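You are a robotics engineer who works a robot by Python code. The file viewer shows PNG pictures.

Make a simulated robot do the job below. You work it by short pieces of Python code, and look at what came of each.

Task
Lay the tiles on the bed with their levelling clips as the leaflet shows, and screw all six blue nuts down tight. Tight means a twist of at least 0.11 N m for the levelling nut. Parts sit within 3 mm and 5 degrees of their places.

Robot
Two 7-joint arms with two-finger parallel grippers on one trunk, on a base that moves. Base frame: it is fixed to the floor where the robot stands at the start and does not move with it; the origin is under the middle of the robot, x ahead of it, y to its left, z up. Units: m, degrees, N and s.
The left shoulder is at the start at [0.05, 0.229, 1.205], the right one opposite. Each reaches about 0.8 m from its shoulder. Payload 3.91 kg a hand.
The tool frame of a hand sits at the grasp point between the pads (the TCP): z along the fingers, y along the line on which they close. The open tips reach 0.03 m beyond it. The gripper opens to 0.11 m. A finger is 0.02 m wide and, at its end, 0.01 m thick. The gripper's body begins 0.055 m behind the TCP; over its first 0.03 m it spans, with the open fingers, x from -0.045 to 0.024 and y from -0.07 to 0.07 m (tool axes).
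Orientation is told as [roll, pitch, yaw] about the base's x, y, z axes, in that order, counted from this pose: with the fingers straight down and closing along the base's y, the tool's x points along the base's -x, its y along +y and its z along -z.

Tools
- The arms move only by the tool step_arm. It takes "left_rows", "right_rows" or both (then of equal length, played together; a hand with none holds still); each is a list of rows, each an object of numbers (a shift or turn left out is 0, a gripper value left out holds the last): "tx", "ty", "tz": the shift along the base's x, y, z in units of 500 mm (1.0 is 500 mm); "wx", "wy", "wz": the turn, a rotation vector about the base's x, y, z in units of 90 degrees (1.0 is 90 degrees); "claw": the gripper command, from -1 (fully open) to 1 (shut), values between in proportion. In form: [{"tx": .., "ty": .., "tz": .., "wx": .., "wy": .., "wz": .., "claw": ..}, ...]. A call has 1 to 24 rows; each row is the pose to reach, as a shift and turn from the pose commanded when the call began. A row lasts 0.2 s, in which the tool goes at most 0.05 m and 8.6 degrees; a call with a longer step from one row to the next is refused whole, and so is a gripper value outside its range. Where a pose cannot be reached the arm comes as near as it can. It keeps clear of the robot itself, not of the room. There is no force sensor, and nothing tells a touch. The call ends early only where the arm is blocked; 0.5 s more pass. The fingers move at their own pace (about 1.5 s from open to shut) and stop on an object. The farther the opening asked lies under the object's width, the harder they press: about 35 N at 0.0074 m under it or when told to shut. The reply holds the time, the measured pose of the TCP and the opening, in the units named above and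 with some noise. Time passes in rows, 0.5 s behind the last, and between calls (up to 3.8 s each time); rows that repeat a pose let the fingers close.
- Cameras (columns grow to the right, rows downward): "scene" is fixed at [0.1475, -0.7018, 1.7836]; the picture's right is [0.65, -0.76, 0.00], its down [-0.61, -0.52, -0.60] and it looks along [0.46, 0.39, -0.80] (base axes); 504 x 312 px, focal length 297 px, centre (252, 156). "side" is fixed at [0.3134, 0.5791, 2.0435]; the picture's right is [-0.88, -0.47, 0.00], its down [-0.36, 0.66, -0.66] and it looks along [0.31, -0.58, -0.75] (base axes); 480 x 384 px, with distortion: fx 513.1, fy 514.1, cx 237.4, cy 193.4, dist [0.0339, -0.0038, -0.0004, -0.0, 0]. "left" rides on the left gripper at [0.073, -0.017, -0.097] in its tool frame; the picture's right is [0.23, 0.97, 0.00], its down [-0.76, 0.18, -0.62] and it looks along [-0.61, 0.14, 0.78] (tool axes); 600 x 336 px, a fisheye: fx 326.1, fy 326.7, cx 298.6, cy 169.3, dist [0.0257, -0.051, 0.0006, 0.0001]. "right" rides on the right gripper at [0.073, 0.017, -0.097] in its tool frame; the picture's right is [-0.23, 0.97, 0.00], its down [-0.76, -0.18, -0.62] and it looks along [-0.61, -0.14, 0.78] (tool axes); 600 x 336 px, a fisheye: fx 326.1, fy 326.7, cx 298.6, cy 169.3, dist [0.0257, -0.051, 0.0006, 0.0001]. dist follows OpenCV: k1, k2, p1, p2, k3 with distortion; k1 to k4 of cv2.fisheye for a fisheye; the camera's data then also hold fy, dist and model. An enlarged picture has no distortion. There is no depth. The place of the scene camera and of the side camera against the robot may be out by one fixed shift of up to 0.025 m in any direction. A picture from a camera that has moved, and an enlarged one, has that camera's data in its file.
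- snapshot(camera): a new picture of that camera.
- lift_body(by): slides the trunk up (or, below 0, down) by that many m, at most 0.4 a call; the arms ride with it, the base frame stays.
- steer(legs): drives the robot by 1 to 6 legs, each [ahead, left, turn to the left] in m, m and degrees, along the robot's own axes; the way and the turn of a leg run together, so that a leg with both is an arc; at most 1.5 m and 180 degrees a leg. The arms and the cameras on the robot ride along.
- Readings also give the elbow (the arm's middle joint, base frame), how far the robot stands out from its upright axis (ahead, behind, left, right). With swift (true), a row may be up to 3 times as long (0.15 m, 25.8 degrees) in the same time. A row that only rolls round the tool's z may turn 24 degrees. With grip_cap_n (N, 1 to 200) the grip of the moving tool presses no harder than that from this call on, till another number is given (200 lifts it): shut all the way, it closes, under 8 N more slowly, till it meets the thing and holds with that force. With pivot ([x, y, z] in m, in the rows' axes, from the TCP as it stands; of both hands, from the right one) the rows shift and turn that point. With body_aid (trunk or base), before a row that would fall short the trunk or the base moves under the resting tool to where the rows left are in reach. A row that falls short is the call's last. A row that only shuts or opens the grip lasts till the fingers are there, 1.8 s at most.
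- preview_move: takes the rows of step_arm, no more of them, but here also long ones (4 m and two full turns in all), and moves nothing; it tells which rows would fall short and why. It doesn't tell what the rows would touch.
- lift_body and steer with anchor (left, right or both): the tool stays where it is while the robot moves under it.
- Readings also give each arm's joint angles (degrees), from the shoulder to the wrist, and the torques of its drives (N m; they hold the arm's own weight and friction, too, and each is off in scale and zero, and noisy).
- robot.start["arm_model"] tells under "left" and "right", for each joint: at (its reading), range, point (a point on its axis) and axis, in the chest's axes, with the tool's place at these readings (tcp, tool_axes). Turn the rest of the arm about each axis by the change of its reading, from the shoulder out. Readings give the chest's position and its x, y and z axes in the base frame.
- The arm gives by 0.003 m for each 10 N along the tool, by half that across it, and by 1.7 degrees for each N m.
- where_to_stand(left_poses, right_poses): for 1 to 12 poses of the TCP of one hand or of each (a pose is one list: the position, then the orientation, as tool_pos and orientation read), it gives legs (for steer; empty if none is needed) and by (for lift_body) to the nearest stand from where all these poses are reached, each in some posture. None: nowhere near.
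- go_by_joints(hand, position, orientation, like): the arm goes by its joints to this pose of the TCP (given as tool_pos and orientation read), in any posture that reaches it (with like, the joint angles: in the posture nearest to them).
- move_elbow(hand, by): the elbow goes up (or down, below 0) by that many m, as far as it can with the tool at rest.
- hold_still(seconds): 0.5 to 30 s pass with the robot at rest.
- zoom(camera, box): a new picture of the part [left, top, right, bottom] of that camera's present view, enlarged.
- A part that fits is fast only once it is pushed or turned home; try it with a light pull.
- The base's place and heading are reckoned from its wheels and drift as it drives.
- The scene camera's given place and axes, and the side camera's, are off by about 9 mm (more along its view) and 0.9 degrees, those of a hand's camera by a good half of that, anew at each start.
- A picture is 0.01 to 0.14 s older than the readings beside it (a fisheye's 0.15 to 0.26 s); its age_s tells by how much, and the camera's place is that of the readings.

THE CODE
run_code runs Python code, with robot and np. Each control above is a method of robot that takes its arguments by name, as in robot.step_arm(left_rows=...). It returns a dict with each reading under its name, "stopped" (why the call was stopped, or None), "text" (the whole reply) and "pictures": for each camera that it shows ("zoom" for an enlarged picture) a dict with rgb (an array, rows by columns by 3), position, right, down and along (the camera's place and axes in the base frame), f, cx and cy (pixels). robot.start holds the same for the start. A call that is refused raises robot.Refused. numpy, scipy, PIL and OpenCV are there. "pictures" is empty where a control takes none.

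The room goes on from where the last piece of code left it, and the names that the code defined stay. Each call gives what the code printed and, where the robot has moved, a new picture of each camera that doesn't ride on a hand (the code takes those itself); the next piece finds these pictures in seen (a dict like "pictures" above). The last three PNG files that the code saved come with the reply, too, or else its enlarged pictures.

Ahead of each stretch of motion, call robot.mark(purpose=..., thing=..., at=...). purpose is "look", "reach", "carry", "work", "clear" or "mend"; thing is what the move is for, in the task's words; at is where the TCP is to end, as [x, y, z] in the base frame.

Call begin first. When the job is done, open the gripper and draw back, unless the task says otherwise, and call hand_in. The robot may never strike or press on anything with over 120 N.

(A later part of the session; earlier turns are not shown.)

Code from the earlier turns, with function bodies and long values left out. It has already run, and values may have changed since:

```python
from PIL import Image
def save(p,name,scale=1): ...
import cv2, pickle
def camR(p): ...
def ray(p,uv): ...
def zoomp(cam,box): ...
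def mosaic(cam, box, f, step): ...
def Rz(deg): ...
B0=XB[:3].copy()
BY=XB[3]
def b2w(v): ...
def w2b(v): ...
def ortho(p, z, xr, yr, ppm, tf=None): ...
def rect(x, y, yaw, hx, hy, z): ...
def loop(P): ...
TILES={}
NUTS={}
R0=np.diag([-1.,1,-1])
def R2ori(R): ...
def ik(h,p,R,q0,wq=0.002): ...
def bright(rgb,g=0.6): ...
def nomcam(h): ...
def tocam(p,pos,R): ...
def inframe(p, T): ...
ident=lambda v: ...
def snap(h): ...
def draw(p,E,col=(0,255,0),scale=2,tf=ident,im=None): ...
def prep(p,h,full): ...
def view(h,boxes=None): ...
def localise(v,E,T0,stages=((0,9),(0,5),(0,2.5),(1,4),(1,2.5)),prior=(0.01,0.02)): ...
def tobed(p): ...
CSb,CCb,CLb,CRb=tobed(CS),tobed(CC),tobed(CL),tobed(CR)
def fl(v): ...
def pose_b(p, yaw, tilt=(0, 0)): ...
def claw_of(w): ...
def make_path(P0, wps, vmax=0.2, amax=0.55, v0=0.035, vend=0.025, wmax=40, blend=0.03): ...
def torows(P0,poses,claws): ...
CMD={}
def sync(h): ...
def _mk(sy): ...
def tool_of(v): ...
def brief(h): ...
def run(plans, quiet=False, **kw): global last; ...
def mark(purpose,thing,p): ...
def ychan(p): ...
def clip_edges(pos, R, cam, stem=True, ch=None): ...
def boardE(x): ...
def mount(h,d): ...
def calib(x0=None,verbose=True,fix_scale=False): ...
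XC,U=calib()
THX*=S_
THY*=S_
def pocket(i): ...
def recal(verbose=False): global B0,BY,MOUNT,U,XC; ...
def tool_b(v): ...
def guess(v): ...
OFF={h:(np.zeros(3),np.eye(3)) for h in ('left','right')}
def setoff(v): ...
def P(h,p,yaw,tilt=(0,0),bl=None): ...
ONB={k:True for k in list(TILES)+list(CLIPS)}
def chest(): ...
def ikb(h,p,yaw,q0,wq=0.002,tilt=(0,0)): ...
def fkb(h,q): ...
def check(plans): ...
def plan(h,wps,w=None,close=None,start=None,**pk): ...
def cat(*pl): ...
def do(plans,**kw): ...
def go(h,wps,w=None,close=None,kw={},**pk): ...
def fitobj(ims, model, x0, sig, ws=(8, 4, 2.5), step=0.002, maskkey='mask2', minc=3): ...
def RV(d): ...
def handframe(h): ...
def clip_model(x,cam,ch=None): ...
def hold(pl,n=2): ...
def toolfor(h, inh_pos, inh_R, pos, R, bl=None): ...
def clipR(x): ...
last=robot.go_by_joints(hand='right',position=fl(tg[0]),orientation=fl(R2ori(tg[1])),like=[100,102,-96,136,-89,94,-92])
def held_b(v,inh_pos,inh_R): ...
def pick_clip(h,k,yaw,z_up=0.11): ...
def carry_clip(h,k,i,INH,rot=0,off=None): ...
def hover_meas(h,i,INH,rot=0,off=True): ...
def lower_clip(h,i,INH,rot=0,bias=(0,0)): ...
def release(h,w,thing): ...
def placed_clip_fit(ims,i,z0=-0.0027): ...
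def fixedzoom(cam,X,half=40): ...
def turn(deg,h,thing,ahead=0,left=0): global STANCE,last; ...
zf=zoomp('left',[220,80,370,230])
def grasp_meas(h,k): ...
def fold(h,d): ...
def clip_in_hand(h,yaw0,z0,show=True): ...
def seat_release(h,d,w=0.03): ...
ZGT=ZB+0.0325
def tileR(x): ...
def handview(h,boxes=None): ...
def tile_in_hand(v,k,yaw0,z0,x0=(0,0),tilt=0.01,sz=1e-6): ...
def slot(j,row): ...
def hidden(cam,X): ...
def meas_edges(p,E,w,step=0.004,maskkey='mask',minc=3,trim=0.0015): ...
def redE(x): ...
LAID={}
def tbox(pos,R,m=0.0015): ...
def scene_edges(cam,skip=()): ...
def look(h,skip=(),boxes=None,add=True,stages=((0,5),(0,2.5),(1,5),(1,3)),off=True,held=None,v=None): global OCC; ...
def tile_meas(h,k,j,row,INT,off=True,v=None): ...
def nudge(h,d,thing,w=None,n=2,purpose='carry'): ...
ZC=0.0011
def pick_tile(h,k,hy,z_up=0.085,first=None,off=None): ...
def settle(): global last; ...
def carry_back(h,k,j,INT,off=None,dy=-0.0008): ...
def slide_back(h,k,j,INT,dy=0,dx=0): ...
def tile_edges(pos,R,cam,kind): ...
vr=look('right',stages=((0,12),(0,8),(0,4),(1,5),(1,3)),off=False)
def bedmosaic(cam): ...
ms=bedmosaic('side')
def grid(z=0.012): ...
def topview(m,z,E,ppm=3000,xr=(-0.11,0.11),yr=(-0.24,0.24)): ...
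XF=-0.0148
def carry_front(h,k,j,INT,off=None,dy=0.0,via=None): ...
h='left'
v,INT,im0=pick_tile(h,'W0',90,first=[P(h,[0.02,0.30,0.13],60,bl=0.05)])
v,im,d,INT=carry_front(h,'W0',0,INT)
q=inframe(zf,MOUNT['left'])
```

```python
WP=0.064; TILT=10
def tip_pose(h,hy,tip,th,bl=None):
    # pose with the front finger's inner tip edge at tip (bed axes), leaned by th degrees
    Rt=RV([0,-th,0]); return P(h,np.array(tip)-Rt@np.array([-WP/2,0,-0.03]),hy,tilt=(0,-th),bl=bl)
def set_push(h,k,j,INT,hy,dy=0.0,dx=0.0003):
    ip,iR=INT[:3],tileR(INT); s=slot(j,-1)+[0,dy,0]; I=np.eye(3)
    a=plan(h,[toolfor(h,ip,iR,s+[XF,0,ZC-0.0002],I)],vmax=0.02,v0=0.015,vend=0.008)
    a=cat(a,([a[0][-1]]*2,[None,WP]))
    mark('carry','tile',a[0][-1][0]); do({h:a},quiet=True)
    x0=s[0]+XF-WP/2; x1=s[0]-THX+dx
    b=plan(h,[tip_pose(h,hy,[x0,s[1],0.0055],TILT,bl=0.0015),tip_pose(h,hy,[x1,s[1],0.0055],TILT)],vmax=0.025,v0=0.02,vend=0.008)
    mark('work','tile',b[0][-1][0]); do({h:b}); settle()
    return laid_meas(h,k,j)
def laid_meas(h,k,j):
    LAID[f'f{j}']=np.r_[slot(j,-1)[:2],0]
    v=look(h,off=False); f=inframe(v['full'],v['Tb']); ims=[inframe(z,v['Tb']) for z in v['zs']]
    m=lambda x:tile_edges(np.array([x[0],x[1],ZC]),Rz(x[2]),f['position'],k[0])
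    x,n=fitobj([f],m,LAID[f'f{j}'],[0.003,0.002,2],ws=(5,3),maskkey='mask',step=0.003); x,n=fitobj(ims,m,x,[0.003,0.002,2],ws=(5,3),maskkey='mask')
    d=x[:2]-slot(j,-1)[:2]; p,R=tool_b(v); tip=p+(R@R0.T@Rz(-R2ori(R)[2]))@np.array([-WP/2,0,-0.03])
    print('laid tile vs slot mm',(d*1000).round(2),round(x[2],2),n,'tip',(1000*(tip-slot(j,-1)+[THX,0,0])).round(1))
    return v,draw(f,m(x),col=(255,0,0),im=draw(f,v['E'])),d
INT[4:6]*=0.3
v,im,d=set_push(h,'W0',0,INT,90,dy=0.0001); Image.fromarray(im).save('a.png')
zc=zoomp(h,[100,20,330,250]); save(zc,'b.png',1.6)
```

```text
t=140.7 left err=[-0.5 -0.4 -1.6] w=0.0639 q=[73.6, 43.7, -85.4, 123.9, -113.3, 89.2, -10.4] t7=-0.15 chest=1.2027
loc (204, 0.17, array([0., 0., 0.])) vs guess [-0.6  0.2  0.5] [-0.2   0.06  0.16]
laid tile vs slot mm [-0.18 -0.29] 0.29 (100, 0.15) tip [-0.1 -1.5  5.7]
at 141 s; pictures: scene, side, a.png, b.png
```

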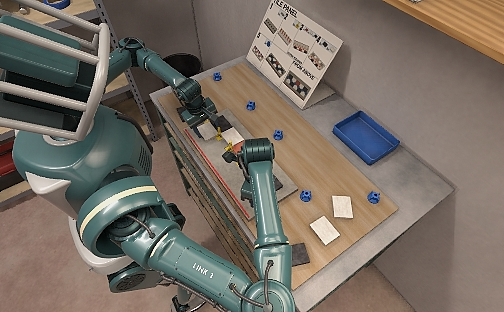

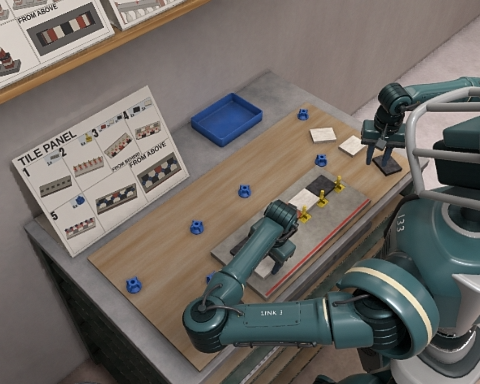

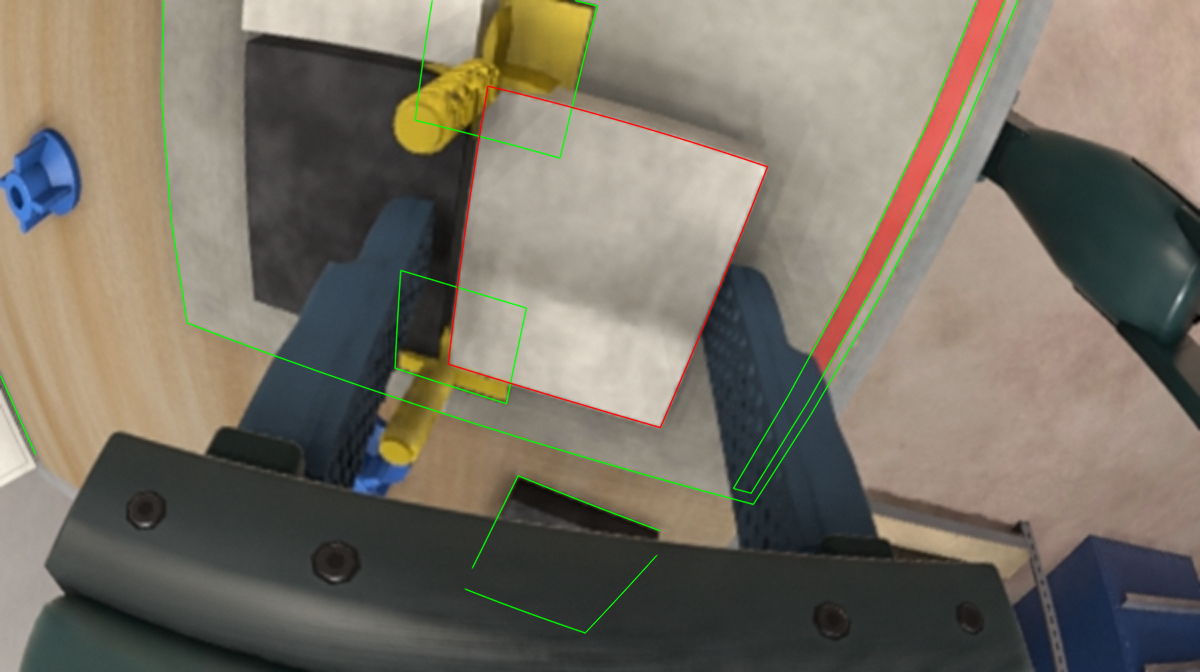

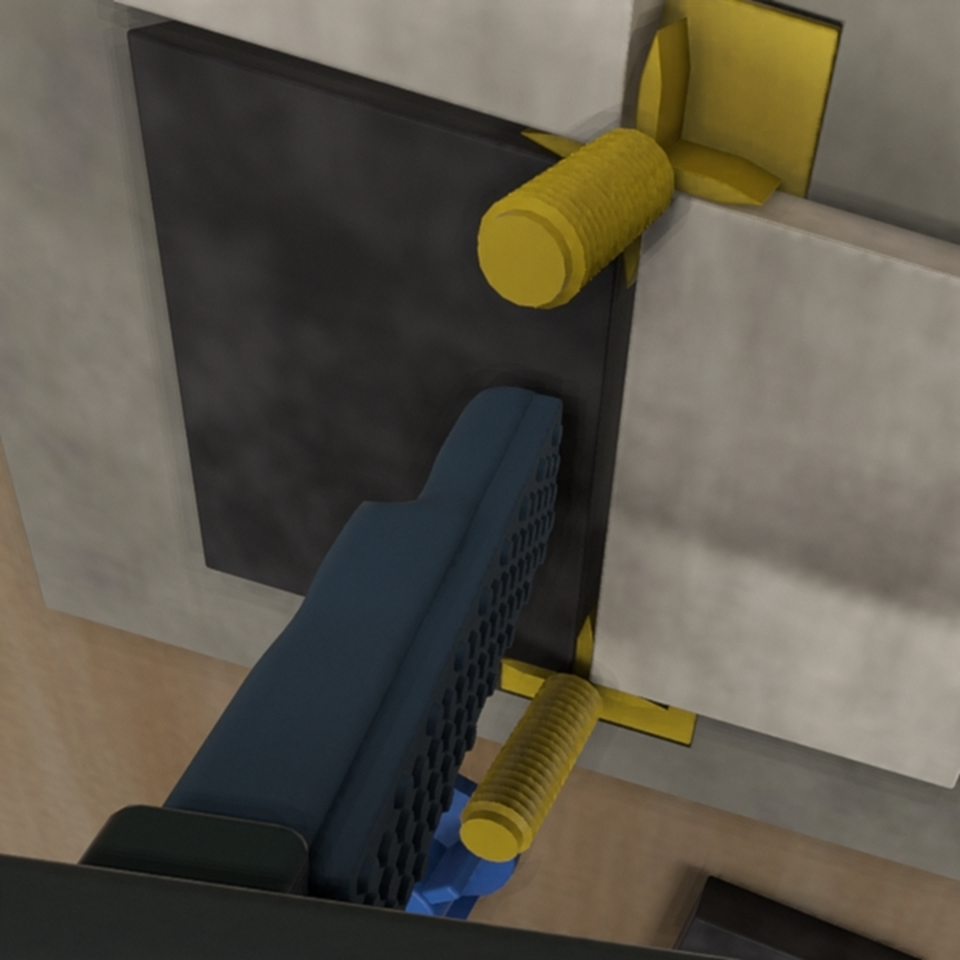

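```python
def retreat(h,j,hy):
    p,R=CMD[h]
    return [(p+Rz(BY)@np.array([-0.006,0,0.01]),R,0.005),P(h,[-0.05,slot(j,-1)[1],0.095],hy,bl=0.02)]
v,INT,im0=pick_tile(h,'K0',90,first=retreat(h,0,90),off=(np.array([0.0012,-0.0012,0]),np.eye(3)))
v,im,d,INT=carry_front(h,'K0',1,INT,off=(np.array([0.001,-0.0005,0]),np.eye(3)),dy=-0.001); Image.fromarray(np.vstack([im0,im])).save('b.png')
```

```text
t=144.6 left err=[-1.2 -0.5 -1.4] w=0.0572 q=[69.3, 68.8, -83.8, 120.7, -103.2, 82.3, -45.7] t7=-0.03 chest=1.2011
Traceback (most recent call last):
  File "code58", line 42, in look
    v['E']=scene_edges(g[0],skip); T=localise(v,v['E'],g,stages=stages,prior=(0.002,0.003)); OCC=[]
                                     ~~~~~~~~^^^^^^^^^^^^^^^^^^^^^^^^^^^^^^^^^^^^^^^^^^^^^^
  File "code23", line 47, in localise
    s=least_squares(res,np.zeros(6),loss='cauchy',f_scale=0.2*w,x_scale=[1e-3]*3+[3e-3]*3); r=raw(s.x); T=TT(s.x)
  File "code23", line 46, in res
    t=TT(x); return np.r_[raw(x),(t[0]-T0[0])/prior[0]*0.3,Rot.from_matrix(t[1]@T0[1].T).as_rotvec()/prior[1]*0.3]
                          ~~~^^^
  File "code23", line 44, in raw
    def raw(x): return np.concatenate([((proj(inframe(p,TT(x)),X)-u)*n).sum(1) for p,X,u,n in Ms])
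                       ~~~~~~~~~~~~~~^^^^^^^^^^^^^^^^^^^^^^^^^^^^^^^^^^^^^^^^^^^^^^^^^^^^^^^^^^^^^
ValueError: need at least one array to concatenate
at 145 s; pictures: scene, side, 807_zoom.png, 808_zoom.png, 809_zoom.png
```

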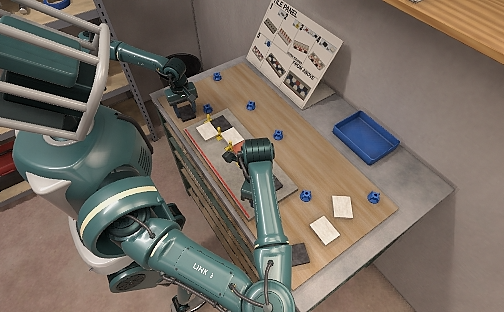

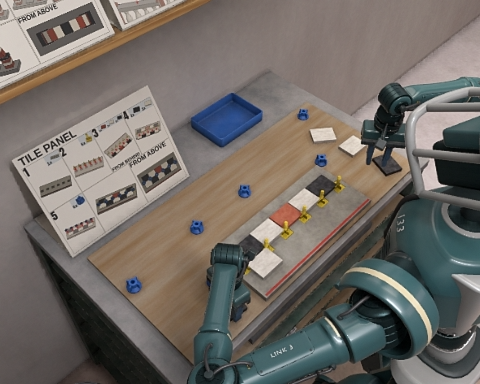

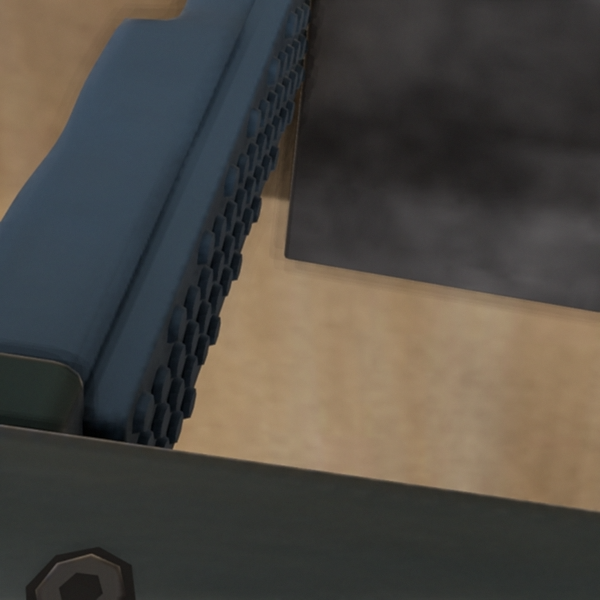

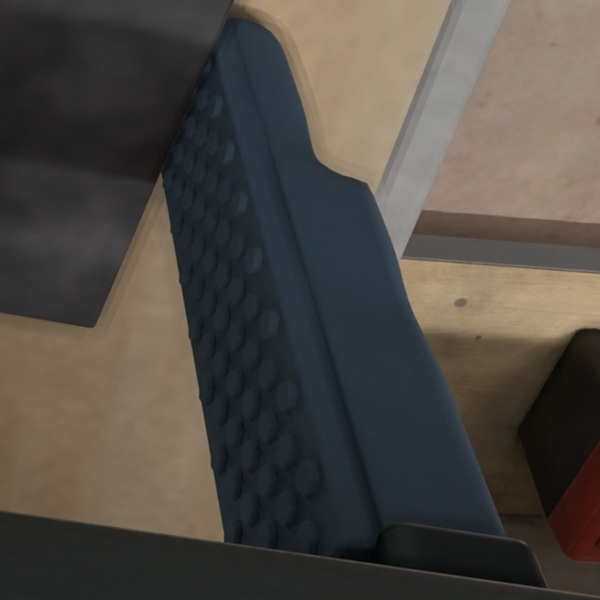

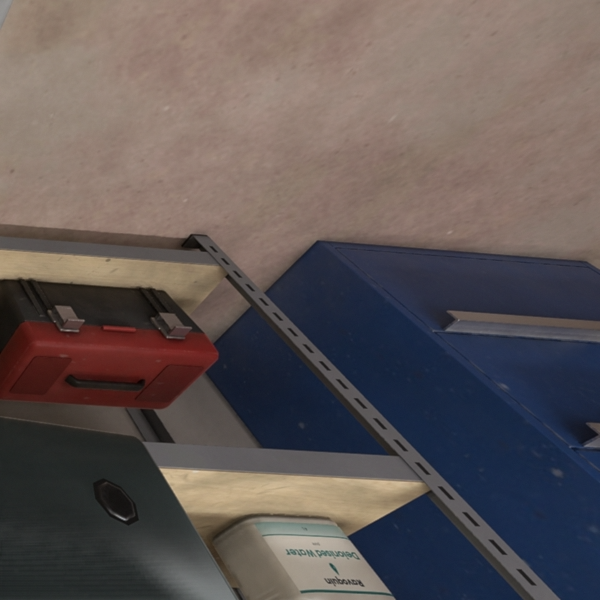

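```python
OCC=[]
def grip_meas(h,k,hy):
    v=handview(h)
    for p in [v['full']]+v['zs']: ychan(p)
    x,im=tile_in_hand(v,k,-hy,-0.0325,sz=0.001); x[4:6]=0; return x,im
def pick_tile(h,k,hy,z_up=0.085,first=None,off=None):
    t=TILES[k]; yaw=hy+t[2]; p0=w2b(CMD[h][0]); up=(CMD[h][0]+[0,0,z_up-p0[2]],CMD[h][1],0.025)
    OFF[h]=off or (np.zeros(3),np.eye(3)); first=first or [up]
    a=plan(h,first+[P(h,[t[0],t[1],0.075],yaw,bl=0.033),P(h,[t[0],t[1],ZGT],yaw)],w=lambda s:0.076 if s>len(first)-0.1 else None,close=0.0,vend=0.015)
    mark('reach','tile',b2w([t[0],t[1],ZGT])); do({h:a})
    assert 0.055<last[h+'_width']<0.060
    return (None,)+grip_meas(h,k,hy)
INT,im0=grip_meas(h,'K0',90)
assert np.abs(INT[:2]).max()<0.004
v,im,d,INT=carry_front(h,'K0',1,INT,off=(np.array([0.001,-0.0005,0]),np.eye(3)),dy=-0.001); Image.fromarray(np.vstack([im0,im])).save('b.png')
```

```text
tile in hand [  0.0015   0.      -0.0318 -89.8216   0.0036  -0.0065] (135, 0.24)
t=147.2 left err=[-0.9 -1.7 -1.1] w=0.0572 q=[74.8, 27.4, -86.4, 113.1, -103.9, 92.2, -5.0] t7=-0.07 chest=1.2029
loc (123, 0.11, array([0., 0., 0.])) vs guess [ 0.9 -0.6  0.3] [ 0.    0.07 -0.02]
left tool in bed [-0.0473  0.0747  0.0372] [-0.04 -0.13 89.85] off [ 1.1  0.5 -0.4] [-0.12  0.08 -0.02]
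tile in hand [  0.0015  -0.0001  -0.0314 -90.0767  -0.7716  -0.596 ] (96, 0.18)
tile vs slot mm [-16.47  -1.91   5.77] [ 0.73 -0.81 -0.23]
at 148 s; pictures: scene, side, b.png
```

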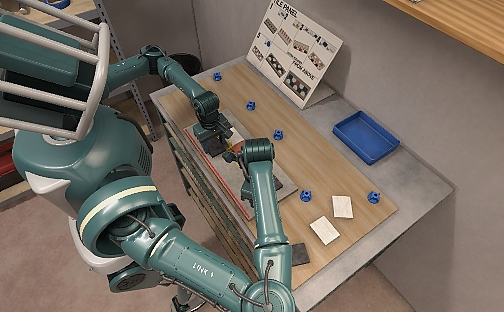

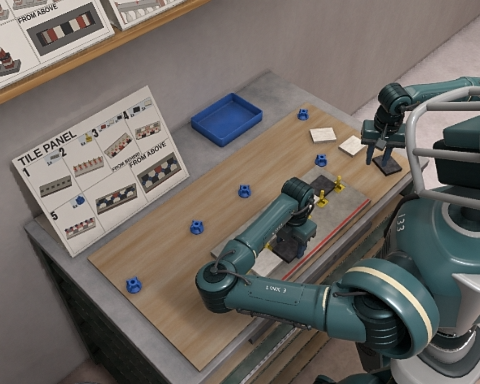

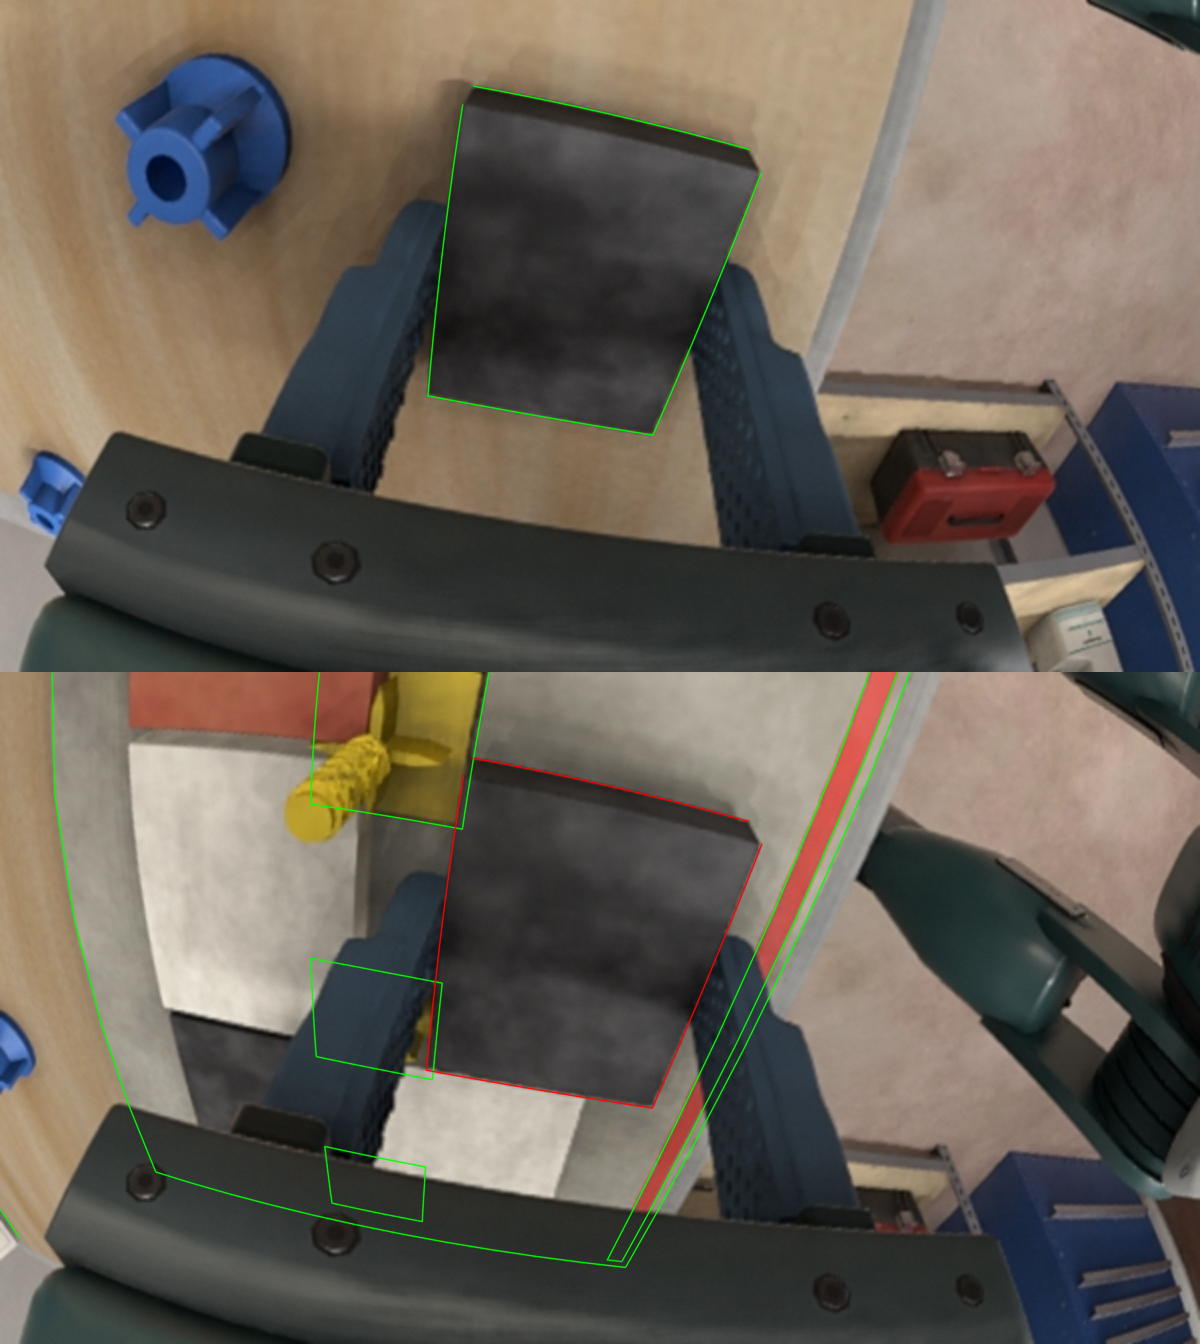

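```python
INT=np.array([0.0015,0,-0.0318,-89.87,0,0])
v,im,d=set_push(h,'K0',1,INT,90,dy=0.0002); Image.fromarray(im).save('a.png')
```

```text
t=150.5 left err=[-1.7 -0.5 -0.3] w=0.0643 q=[75.8, 28.9, -88.3, 117.5, -113.5, 90.6, -2.1] t7=-0.06 chest=1.2029
loc (140, 0.12, array([0., 0., 0.])) vs guess [-0.7  0.3  0.8] [-0.03  0.   -0.  ]
laid tile vs slot mm [0.58 0.2 ] -0.0 (56, 0.16) tip [ 0.1 -0.   4.9]
at 151 s; pictures: scene, side, a.png
```

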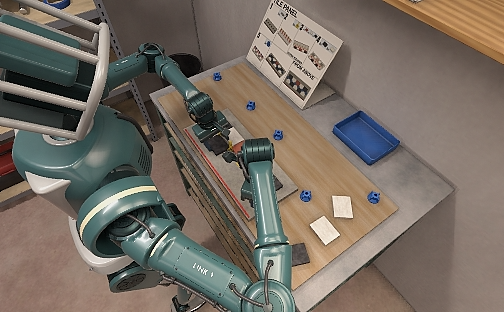

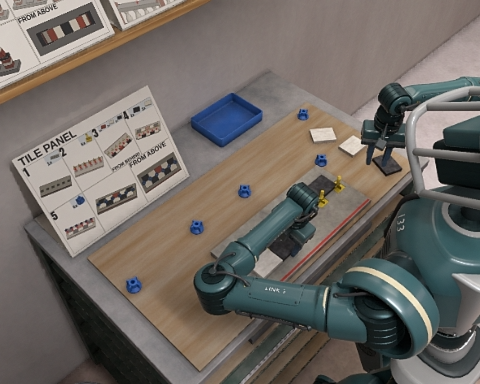

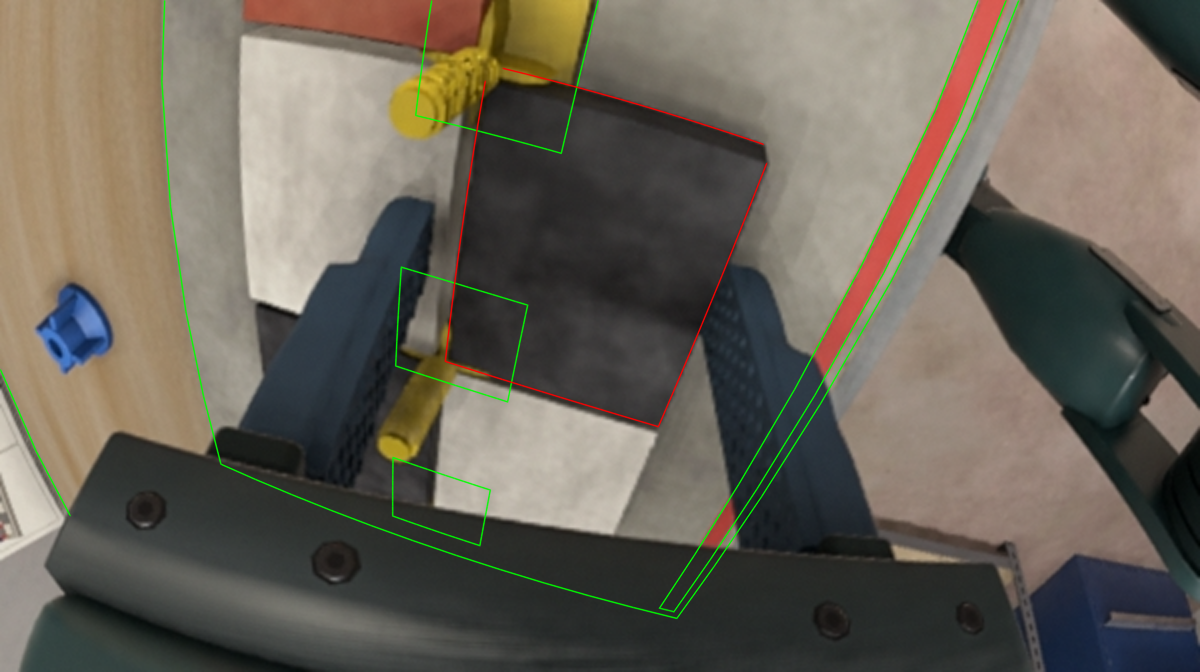

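```python
n1=NUTS['N1']; first=retreat('left',1,90); OFF['left']=(np.array([0.001,-0.0005,0]),np.eye(3))
aL=plan('left',first+[P('left',[n1[0],n1[1],0.085],n1[2]+135)],w=lambda s:0.046 if s>1.9 else None)
h='right'; t=TILES['W3']; yaw=-90+t[2]
aR=plan(h,[P(h,[t[0]-0.01,t[1],0.09],yaw,bl=0.035),P(h,[t[0],t[1],ZGT],yaw)],w=0.076,vend=0.015)
mark('reach','tile',b2w([t[0],t[1],ZGT])); print(len(aL[0]),len(aR[0]))
N=max(len(aL[0]),len(aR[0])); aR=(([CMD[h]]*(N-len(aR[0])))+aR[0],[0.076]*N)
aR=cat(aR,([aR[0][-1]],[0.0]))
do({'left':aL,'right':aR})
INT,im0=grip_meas(h,'W3',-90)
assert np.abs(INT[:2]).max()<0.004
v,im,d,x=carry_front(h,'W3',2,INT,dy=-0.001); Image.fromarray(np.vstack([im0,im])).save('b.png')
```

```text
13 13
t=155.1 left err=[-1.2  0.8 -1. ] w=0.0463 q=[75.6, 54.6, -75.0, 105.0, -97.5, 95.2, 42.1] t7=-0.07 chest=1.2033
t=155.1 right err=[-1.1  0.4 -0.7] w=0.0574 q=[79.2, 39.1, -86.5, 49.9, -93.9, 82.1, -41.2] t7=-0.02 chest=1.2033
tile in hand [ 0.0008 -0.0001 -0.032  89.9395  0.0014 -0.0176] (158, 0.19)
t=158.7 right err=[-1.   0.8 -3.4] w=0.0574 q=[80.3, 19.7, -92.7, 108.1, -100.5, 87.5, -1.2] t7=0.01 chest=1.2037
loc (112, 0.13, array([0.0001, 0.    , 0.    ])) vs guess [1.2 1.1 1.3] [-0.06 -0.08  0.08]
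right tool in bed [-0.0492  0.0016  0.035 ] [ -0.03  -0.32 -89.92] off [ 1.2 -2.2  2. ] [ 0.3  -0.12 -0.02]
tile in hand [ 0.0006 -0.     -0.0319 89.9578  0.3377 -0.3485] (112, 0.13)
tile vs slot mm [-18.52   0.85   3.13] [-0.67 -0.3   0.04]
at 159 s; pictures: scene, side, b.png
```

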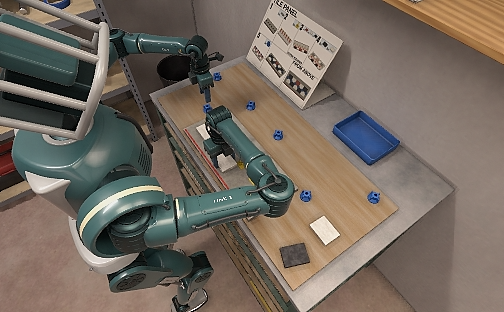

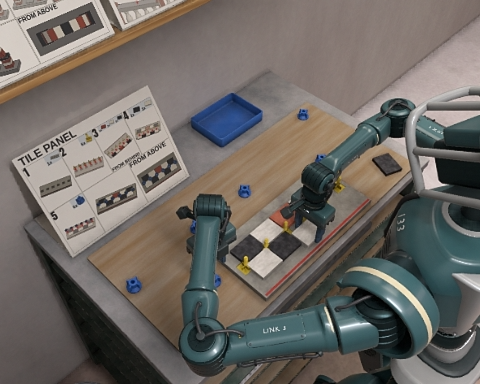

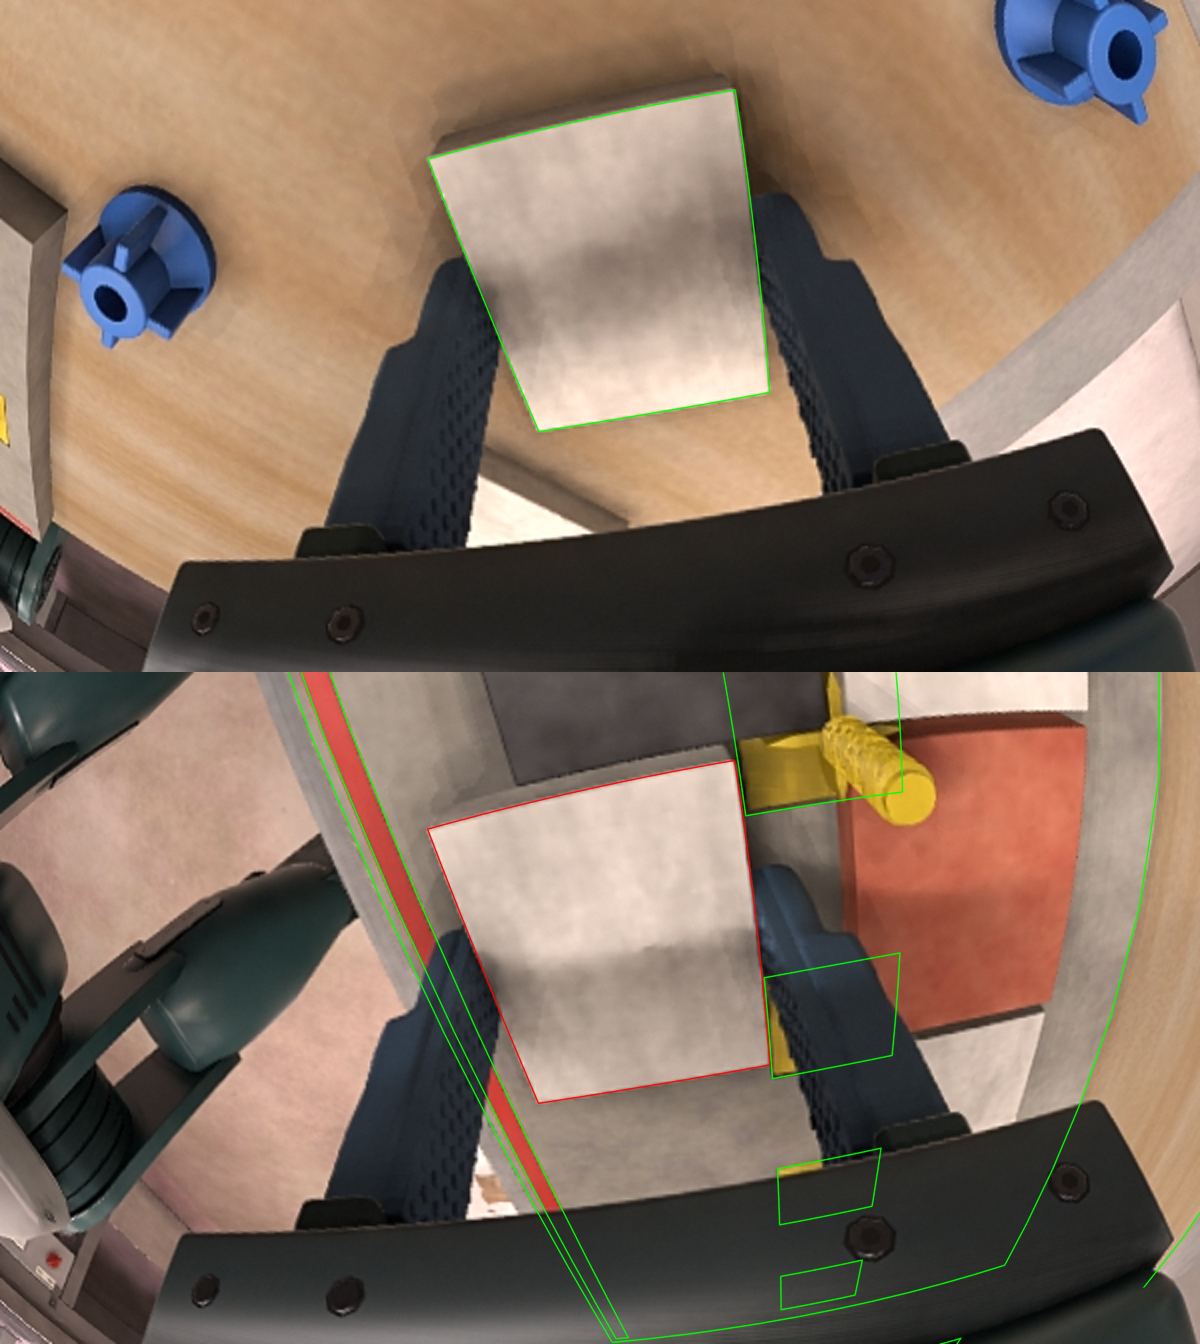

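```python
INT=(INT+x)/2; INT[4:6]=0
v,im,d=set_push(h,'W3',2,INT,-90,dy=0.0002); Image.fromarray(im).save('a.png')
if np.abs(d).max()<0.0013:
    _,INT,im0=pick_tile(h,'K3',-90,first=retreat(h,2,-90))
    assert np.abs(INT[:2]).max()<0.004
    v,im,d,x=carry_front(h,'K3',3,INT,off=(np.array([0.001,-0.0015,0.001]),np.eye(3)),dy=-0.001); Image.fromarray(np.vstack([im0,im])).save('b.png')
```

```text
t=161.9 right err=[ 0.7 -0.2 -1.4] w=0.0645 q=[82.1, 20.7, -94.3, 111.8, -109.2, 86.1, 2.2] t7=-0.06 chest=1.2037
loc (150, 0.15, array([0.    , 0.0001, 0.    ])) vs guess [-1.1  1.3  0.9] [-0.06  0.04  0.03]
laid tile vs slot mm [ 1.15 -0.17] 0.02 (120, 0.29) tip [ 1.5 -0.4  7.1]
t=167.0 right err=[1.6 0.4 1.7] w=0.0572 q=[73.1, 82.2, -88.3, 111.0, -97.5, 76.9, -128.3] t7=-0.03 chest=1.2037
tile in hand [-0.0016 -0.0001 -0.0337 90.0754  0.0012 -0.0105] (138, 0.13)
t=170.3 right err=[-0.2  0.4 -0.9] w=0.0572 q=[80.5, 35.5, -92.3, 117.1, -100.4, 86.7, -8.1] t7=-0.01 chest=1.2033
loc (122, 0.11, array([0.0001, 0.    , 0.0001])) vs guess [0.5 0.4 0.8] [-0.06 -0.06  0.02]
right tool in bed [-0.0467 -0.0817  0.0392] [ -0.01  -0.06 -89.94] off [ 0.5 -0.5  0.5] [ 0.06 -0.03 -0.13]
tile in hand [-0.0015 -0.0001 -0.0339 90.0639 -0.058  -0.2323] (98, 0.08)
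tile vs slot mm [-16.15  -2.01   5.31] [-0.3   0.07  0.12]
at 171 s; pictures: scene, side, a.png, b.png
```

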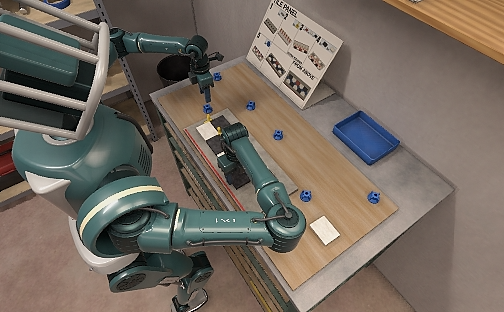

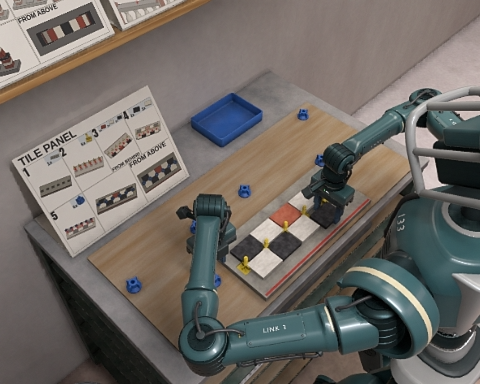

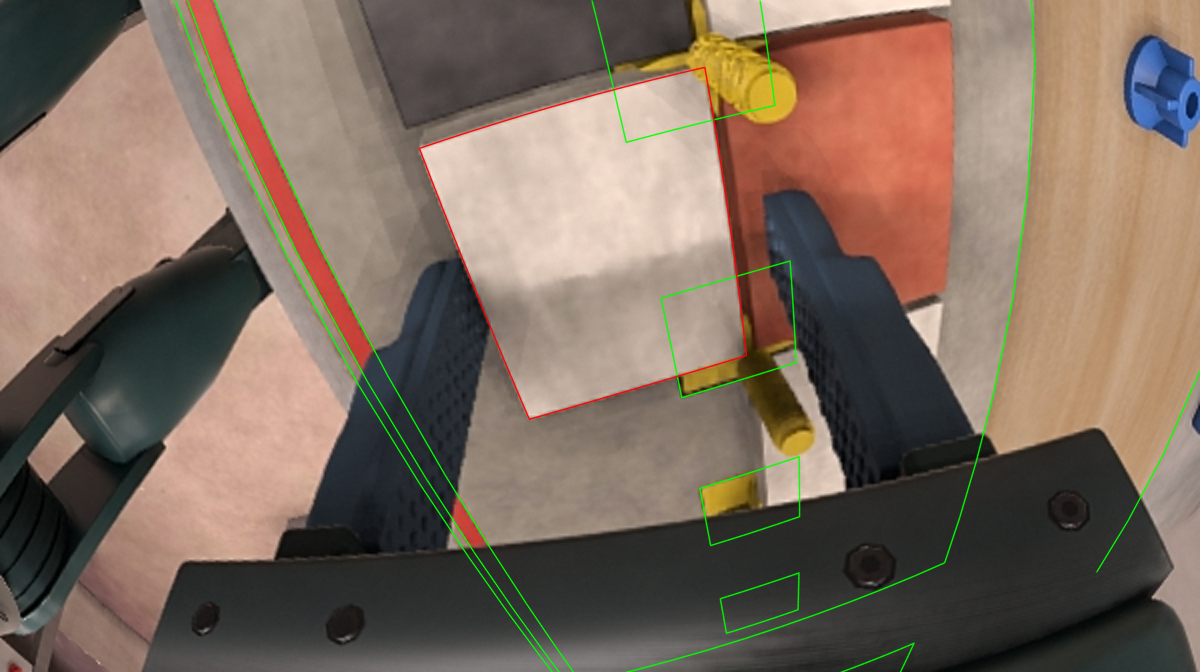

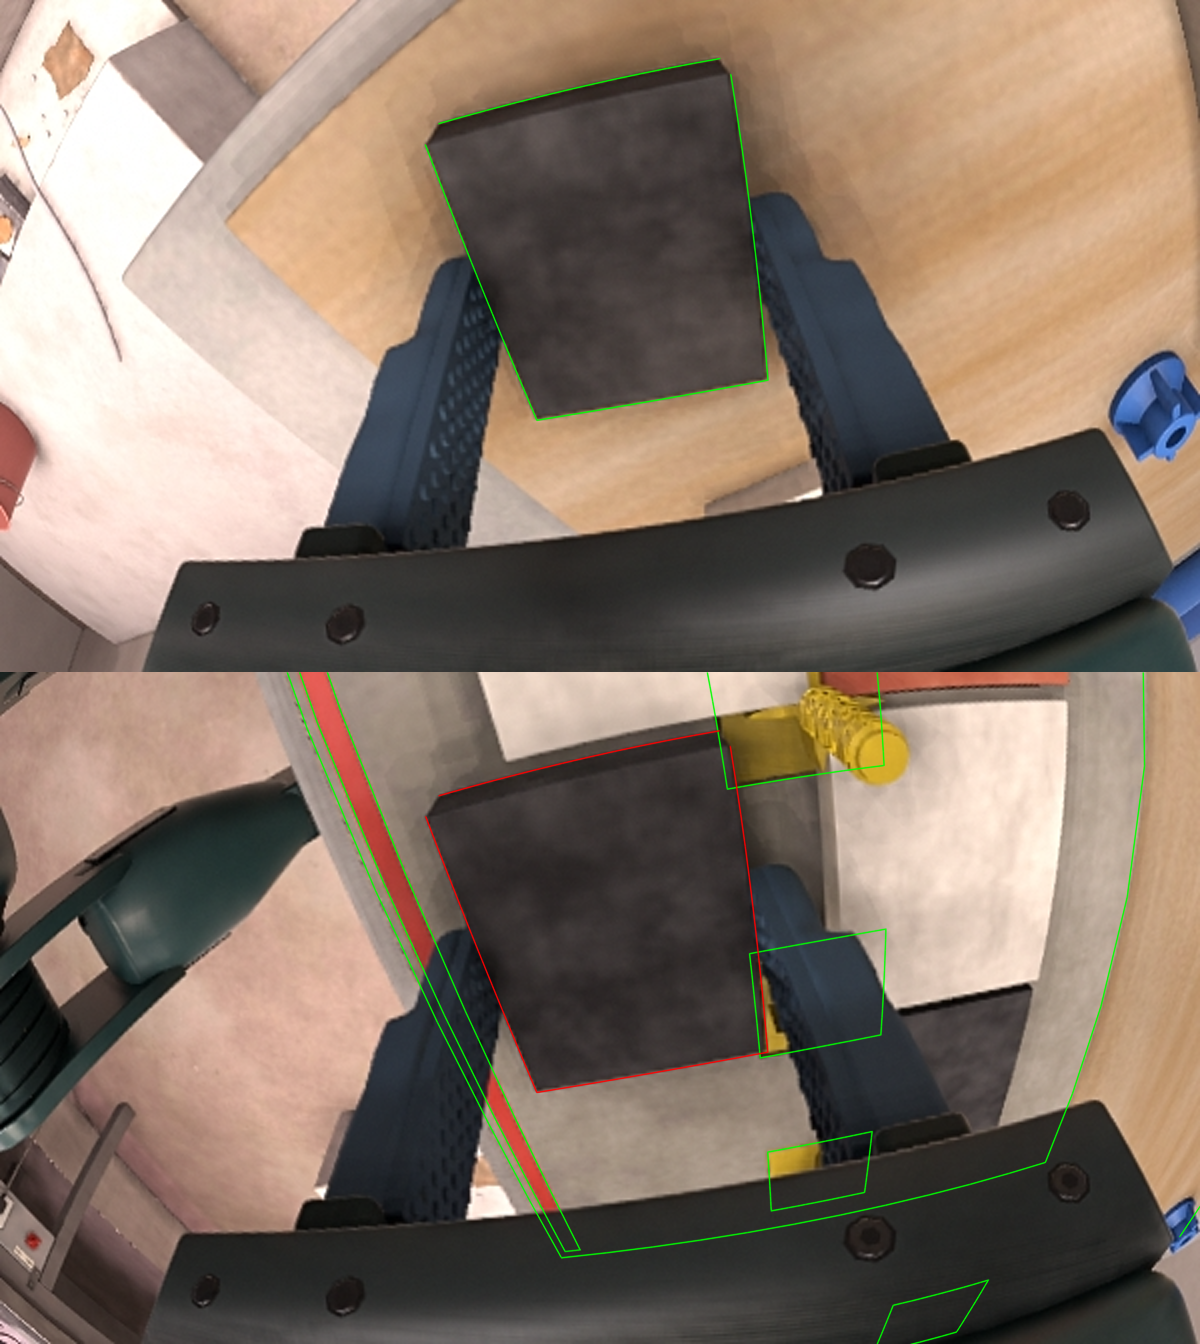

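```python
INT=(INT+x)/2; INT[4:6]=0
v,im,d=set_push(h,'K3',3,INT,-90,dy=0.0,dx=0.0); Image.fromarray(im).save('a.png')
if np.abs(d).max()<0.0014:
    _,INT,im0=pick_tile(h,'W4',-90,first=retreat(h,3,-90))
    assert np.abs(INT[:2]).max()<0.004
    v,im,d,x=carry_front(h,'W4',4,INT,off=(np.array([0.0005,-0.0005,0.0005]),np.eye(3)),dy=-0.001); Image.fromarray(np.vstack([im0,im])).save('b.png')
```

```text
t=173.4 right err=[ 1.1 -0.9 -0.4] w=0.0644 q=[81.1, 35.3, -93.7, 120.6, -110.7, 85.5, -3.2] t7=-0.05 chest=1.2033
loc (151, 0.16, array([0.    , 0.0001, 0.    ])) vs guess [0.1 0.2 0.8] [-0.06 -0.13  0.02]
laid tile vs slot mm [ 0.36 -0.27] -0.31 (99, 0.6) tip [0.3 1.7 6.2]
t=178.0 right err=[0.1 1.2 0.6] w=0.0572 q=[78.0, 61.0, -89.3, 82.7, -94.6, 79.8, -66.4] t7=-0.02 chest=1.2047
tile in hand [ 0.0002 -0.0001 -0.0324 90.0935  0.0037 -0.126 ] (147, 0.15)
t=180.8 right err=[ 2.   1.4 -0.4] w=0.0572 q=[79.9, 49.4, -91.4, 121.3, -100.4, 86.0, -17.6] t7=0.03 chest=1.2023
loc (139, 0.2, array([0.0001, 0.0001, 0.    ])) vs guess [ 0.2 -0.6  0.4] [0.03 0.03 0.1 ]
right tool in bed [-0.0449 -0.1561  0.0379] [  0.01  -0.21 -90.12] off [-2.2 -0.9 -0.1] [ 0.2  -0.05  0.02]
tile in hand [ 0.0001 -0.     -0.0323 90.1478  0.2702 -0.0496] (97, 0.11)
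tile vs slot mm [-14.21   0.09   5.68] [-0.26 -0.28  0.03]
at 181 s; pictures: scene, side, a.png, b.png
```

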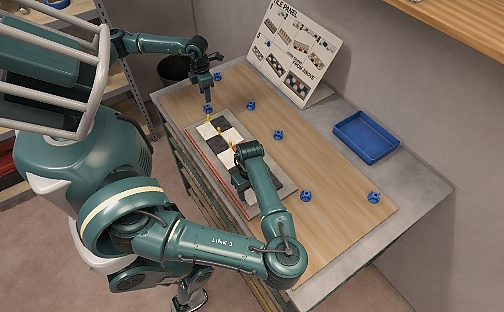

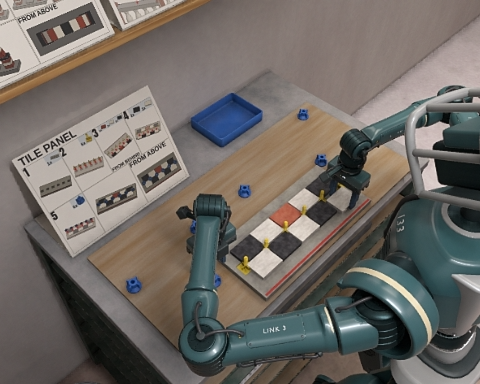

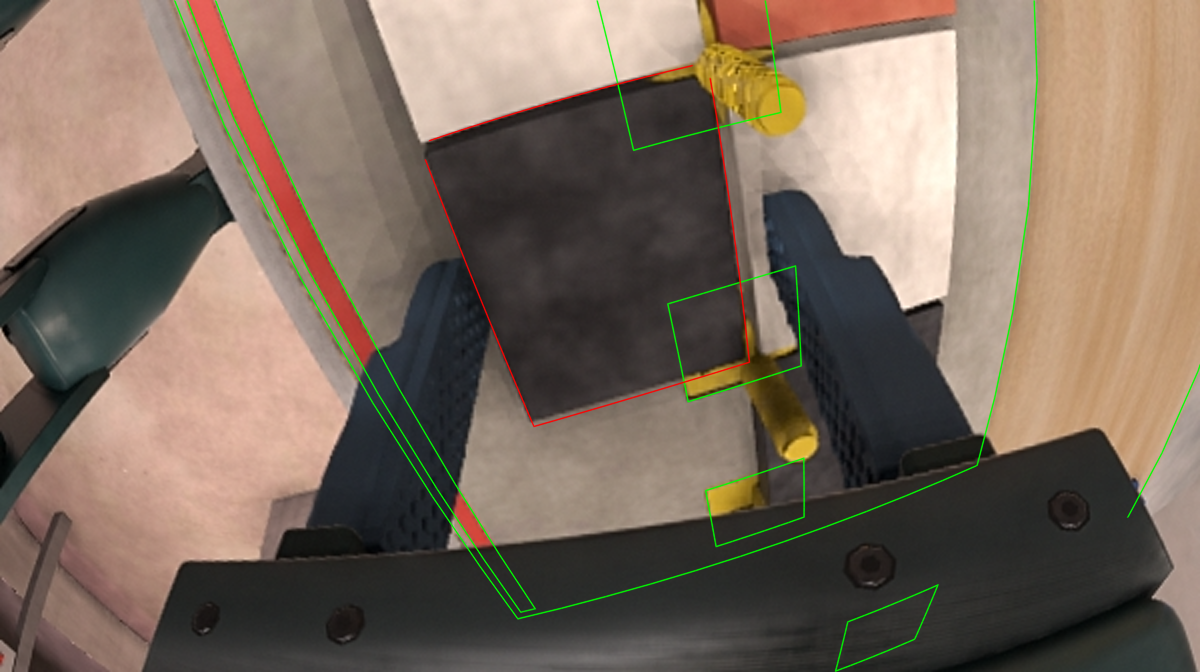

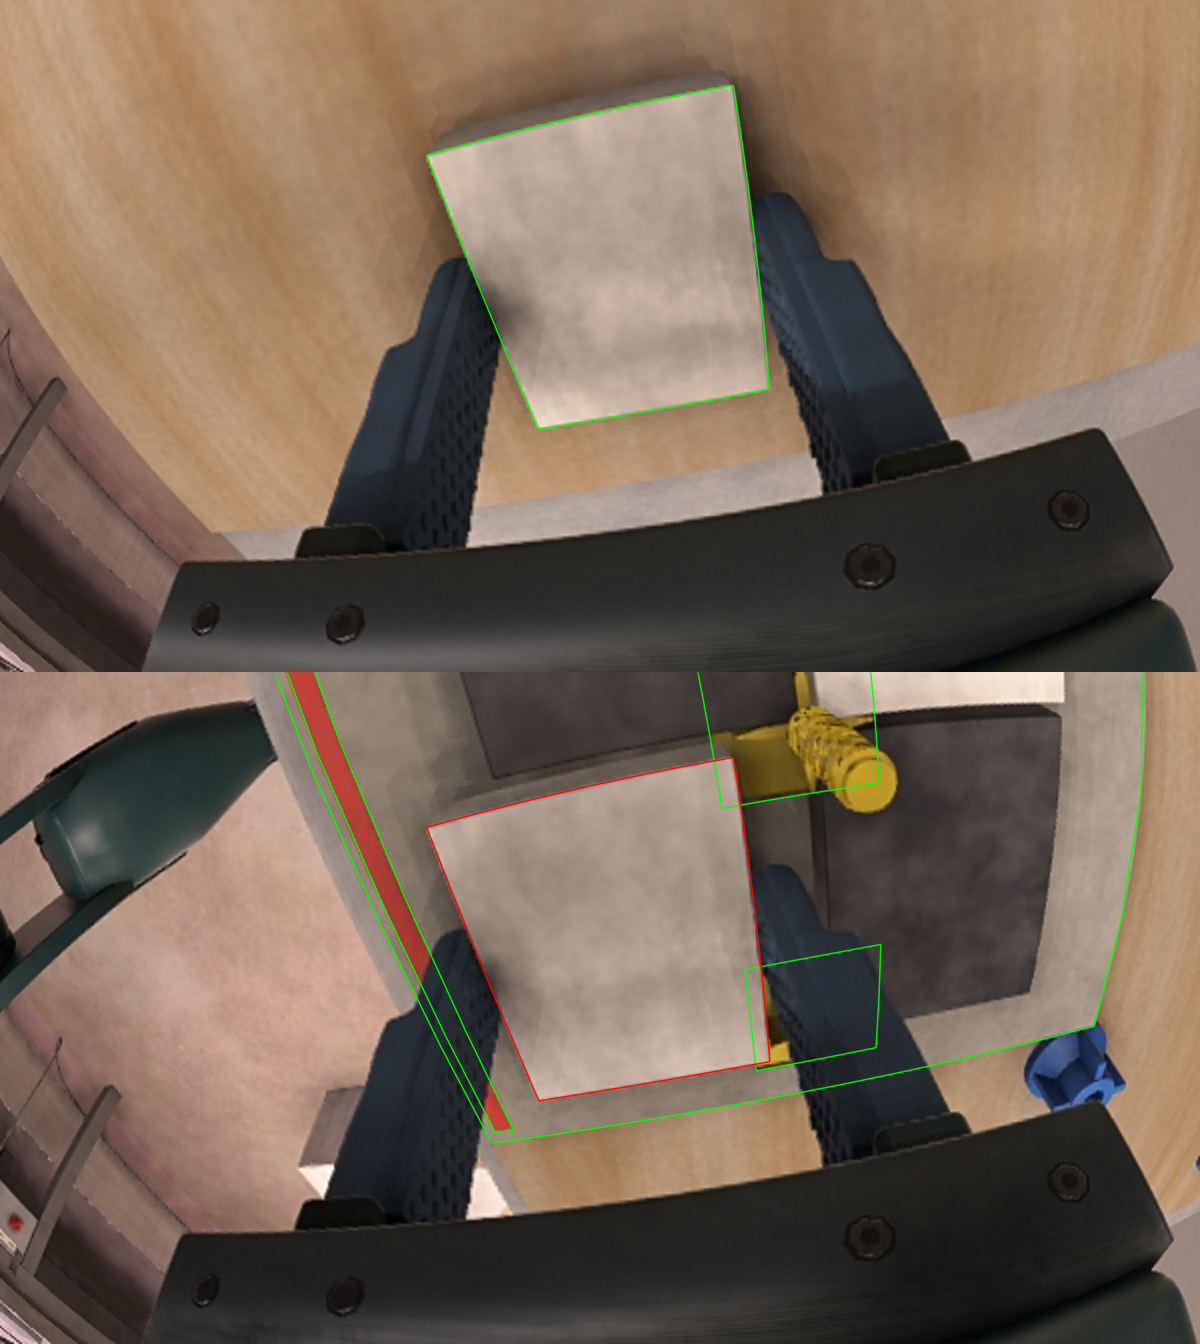

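```python
INT=(INT+x)/2; INT[4:6]=0
v,im,d=set_push(h,'W4',4,INT,-90,dy=0.0001,dx=0.0); Image.fromarray(im).save('a.png')
assert np.abs(d).max()<0.0014
n4=NUTS['N4']; first=retreat(h,4,-90); OFF[h]=(np.zeros(3),np.eye(3))
mark('clear','tile',b2w([n4[0],n4[1],0.095]))
go(h,first+[P(h,[n4[0],n4[1],0.095],n4[2]-45)],w=lambda s:0.046 if s>1.9 else None); settle()
ms=bedmosaic('side'); mc=bedmosaic('scene')
Image.fromarray(np.vstack([topview(ms,0.012,grid()),topview(mc,0.012,grid())])).save('b.png')
```

```text
t=184.2 right err=[ 0.8  0.9 -0.8] w=0.0646 q=[79.4, 51.4, -92.7, 125.7, -111.0, 82.4, -14.0] t7=-0.05 chest=1.2059
loc (151, 0.14, array([0.    , 0.0001, 0.    ])) vs guess [ 0.9 -0.4  0.5] [-0.09  0.01  0.11]
laid tile vs slot mm [-1.64 -0.84] 0.08 (117, 0.37) tip [-1.5 -0.3  5.7]
Traceback (most recent call last):
  File "code80", line 4, in <module>
    assert np.abs(d).max()<0.0014
           ^^^^^^^^^^^^^^^^^^^^^^
AssertionError
at 185 s; pictures: scene, side, a.png
```

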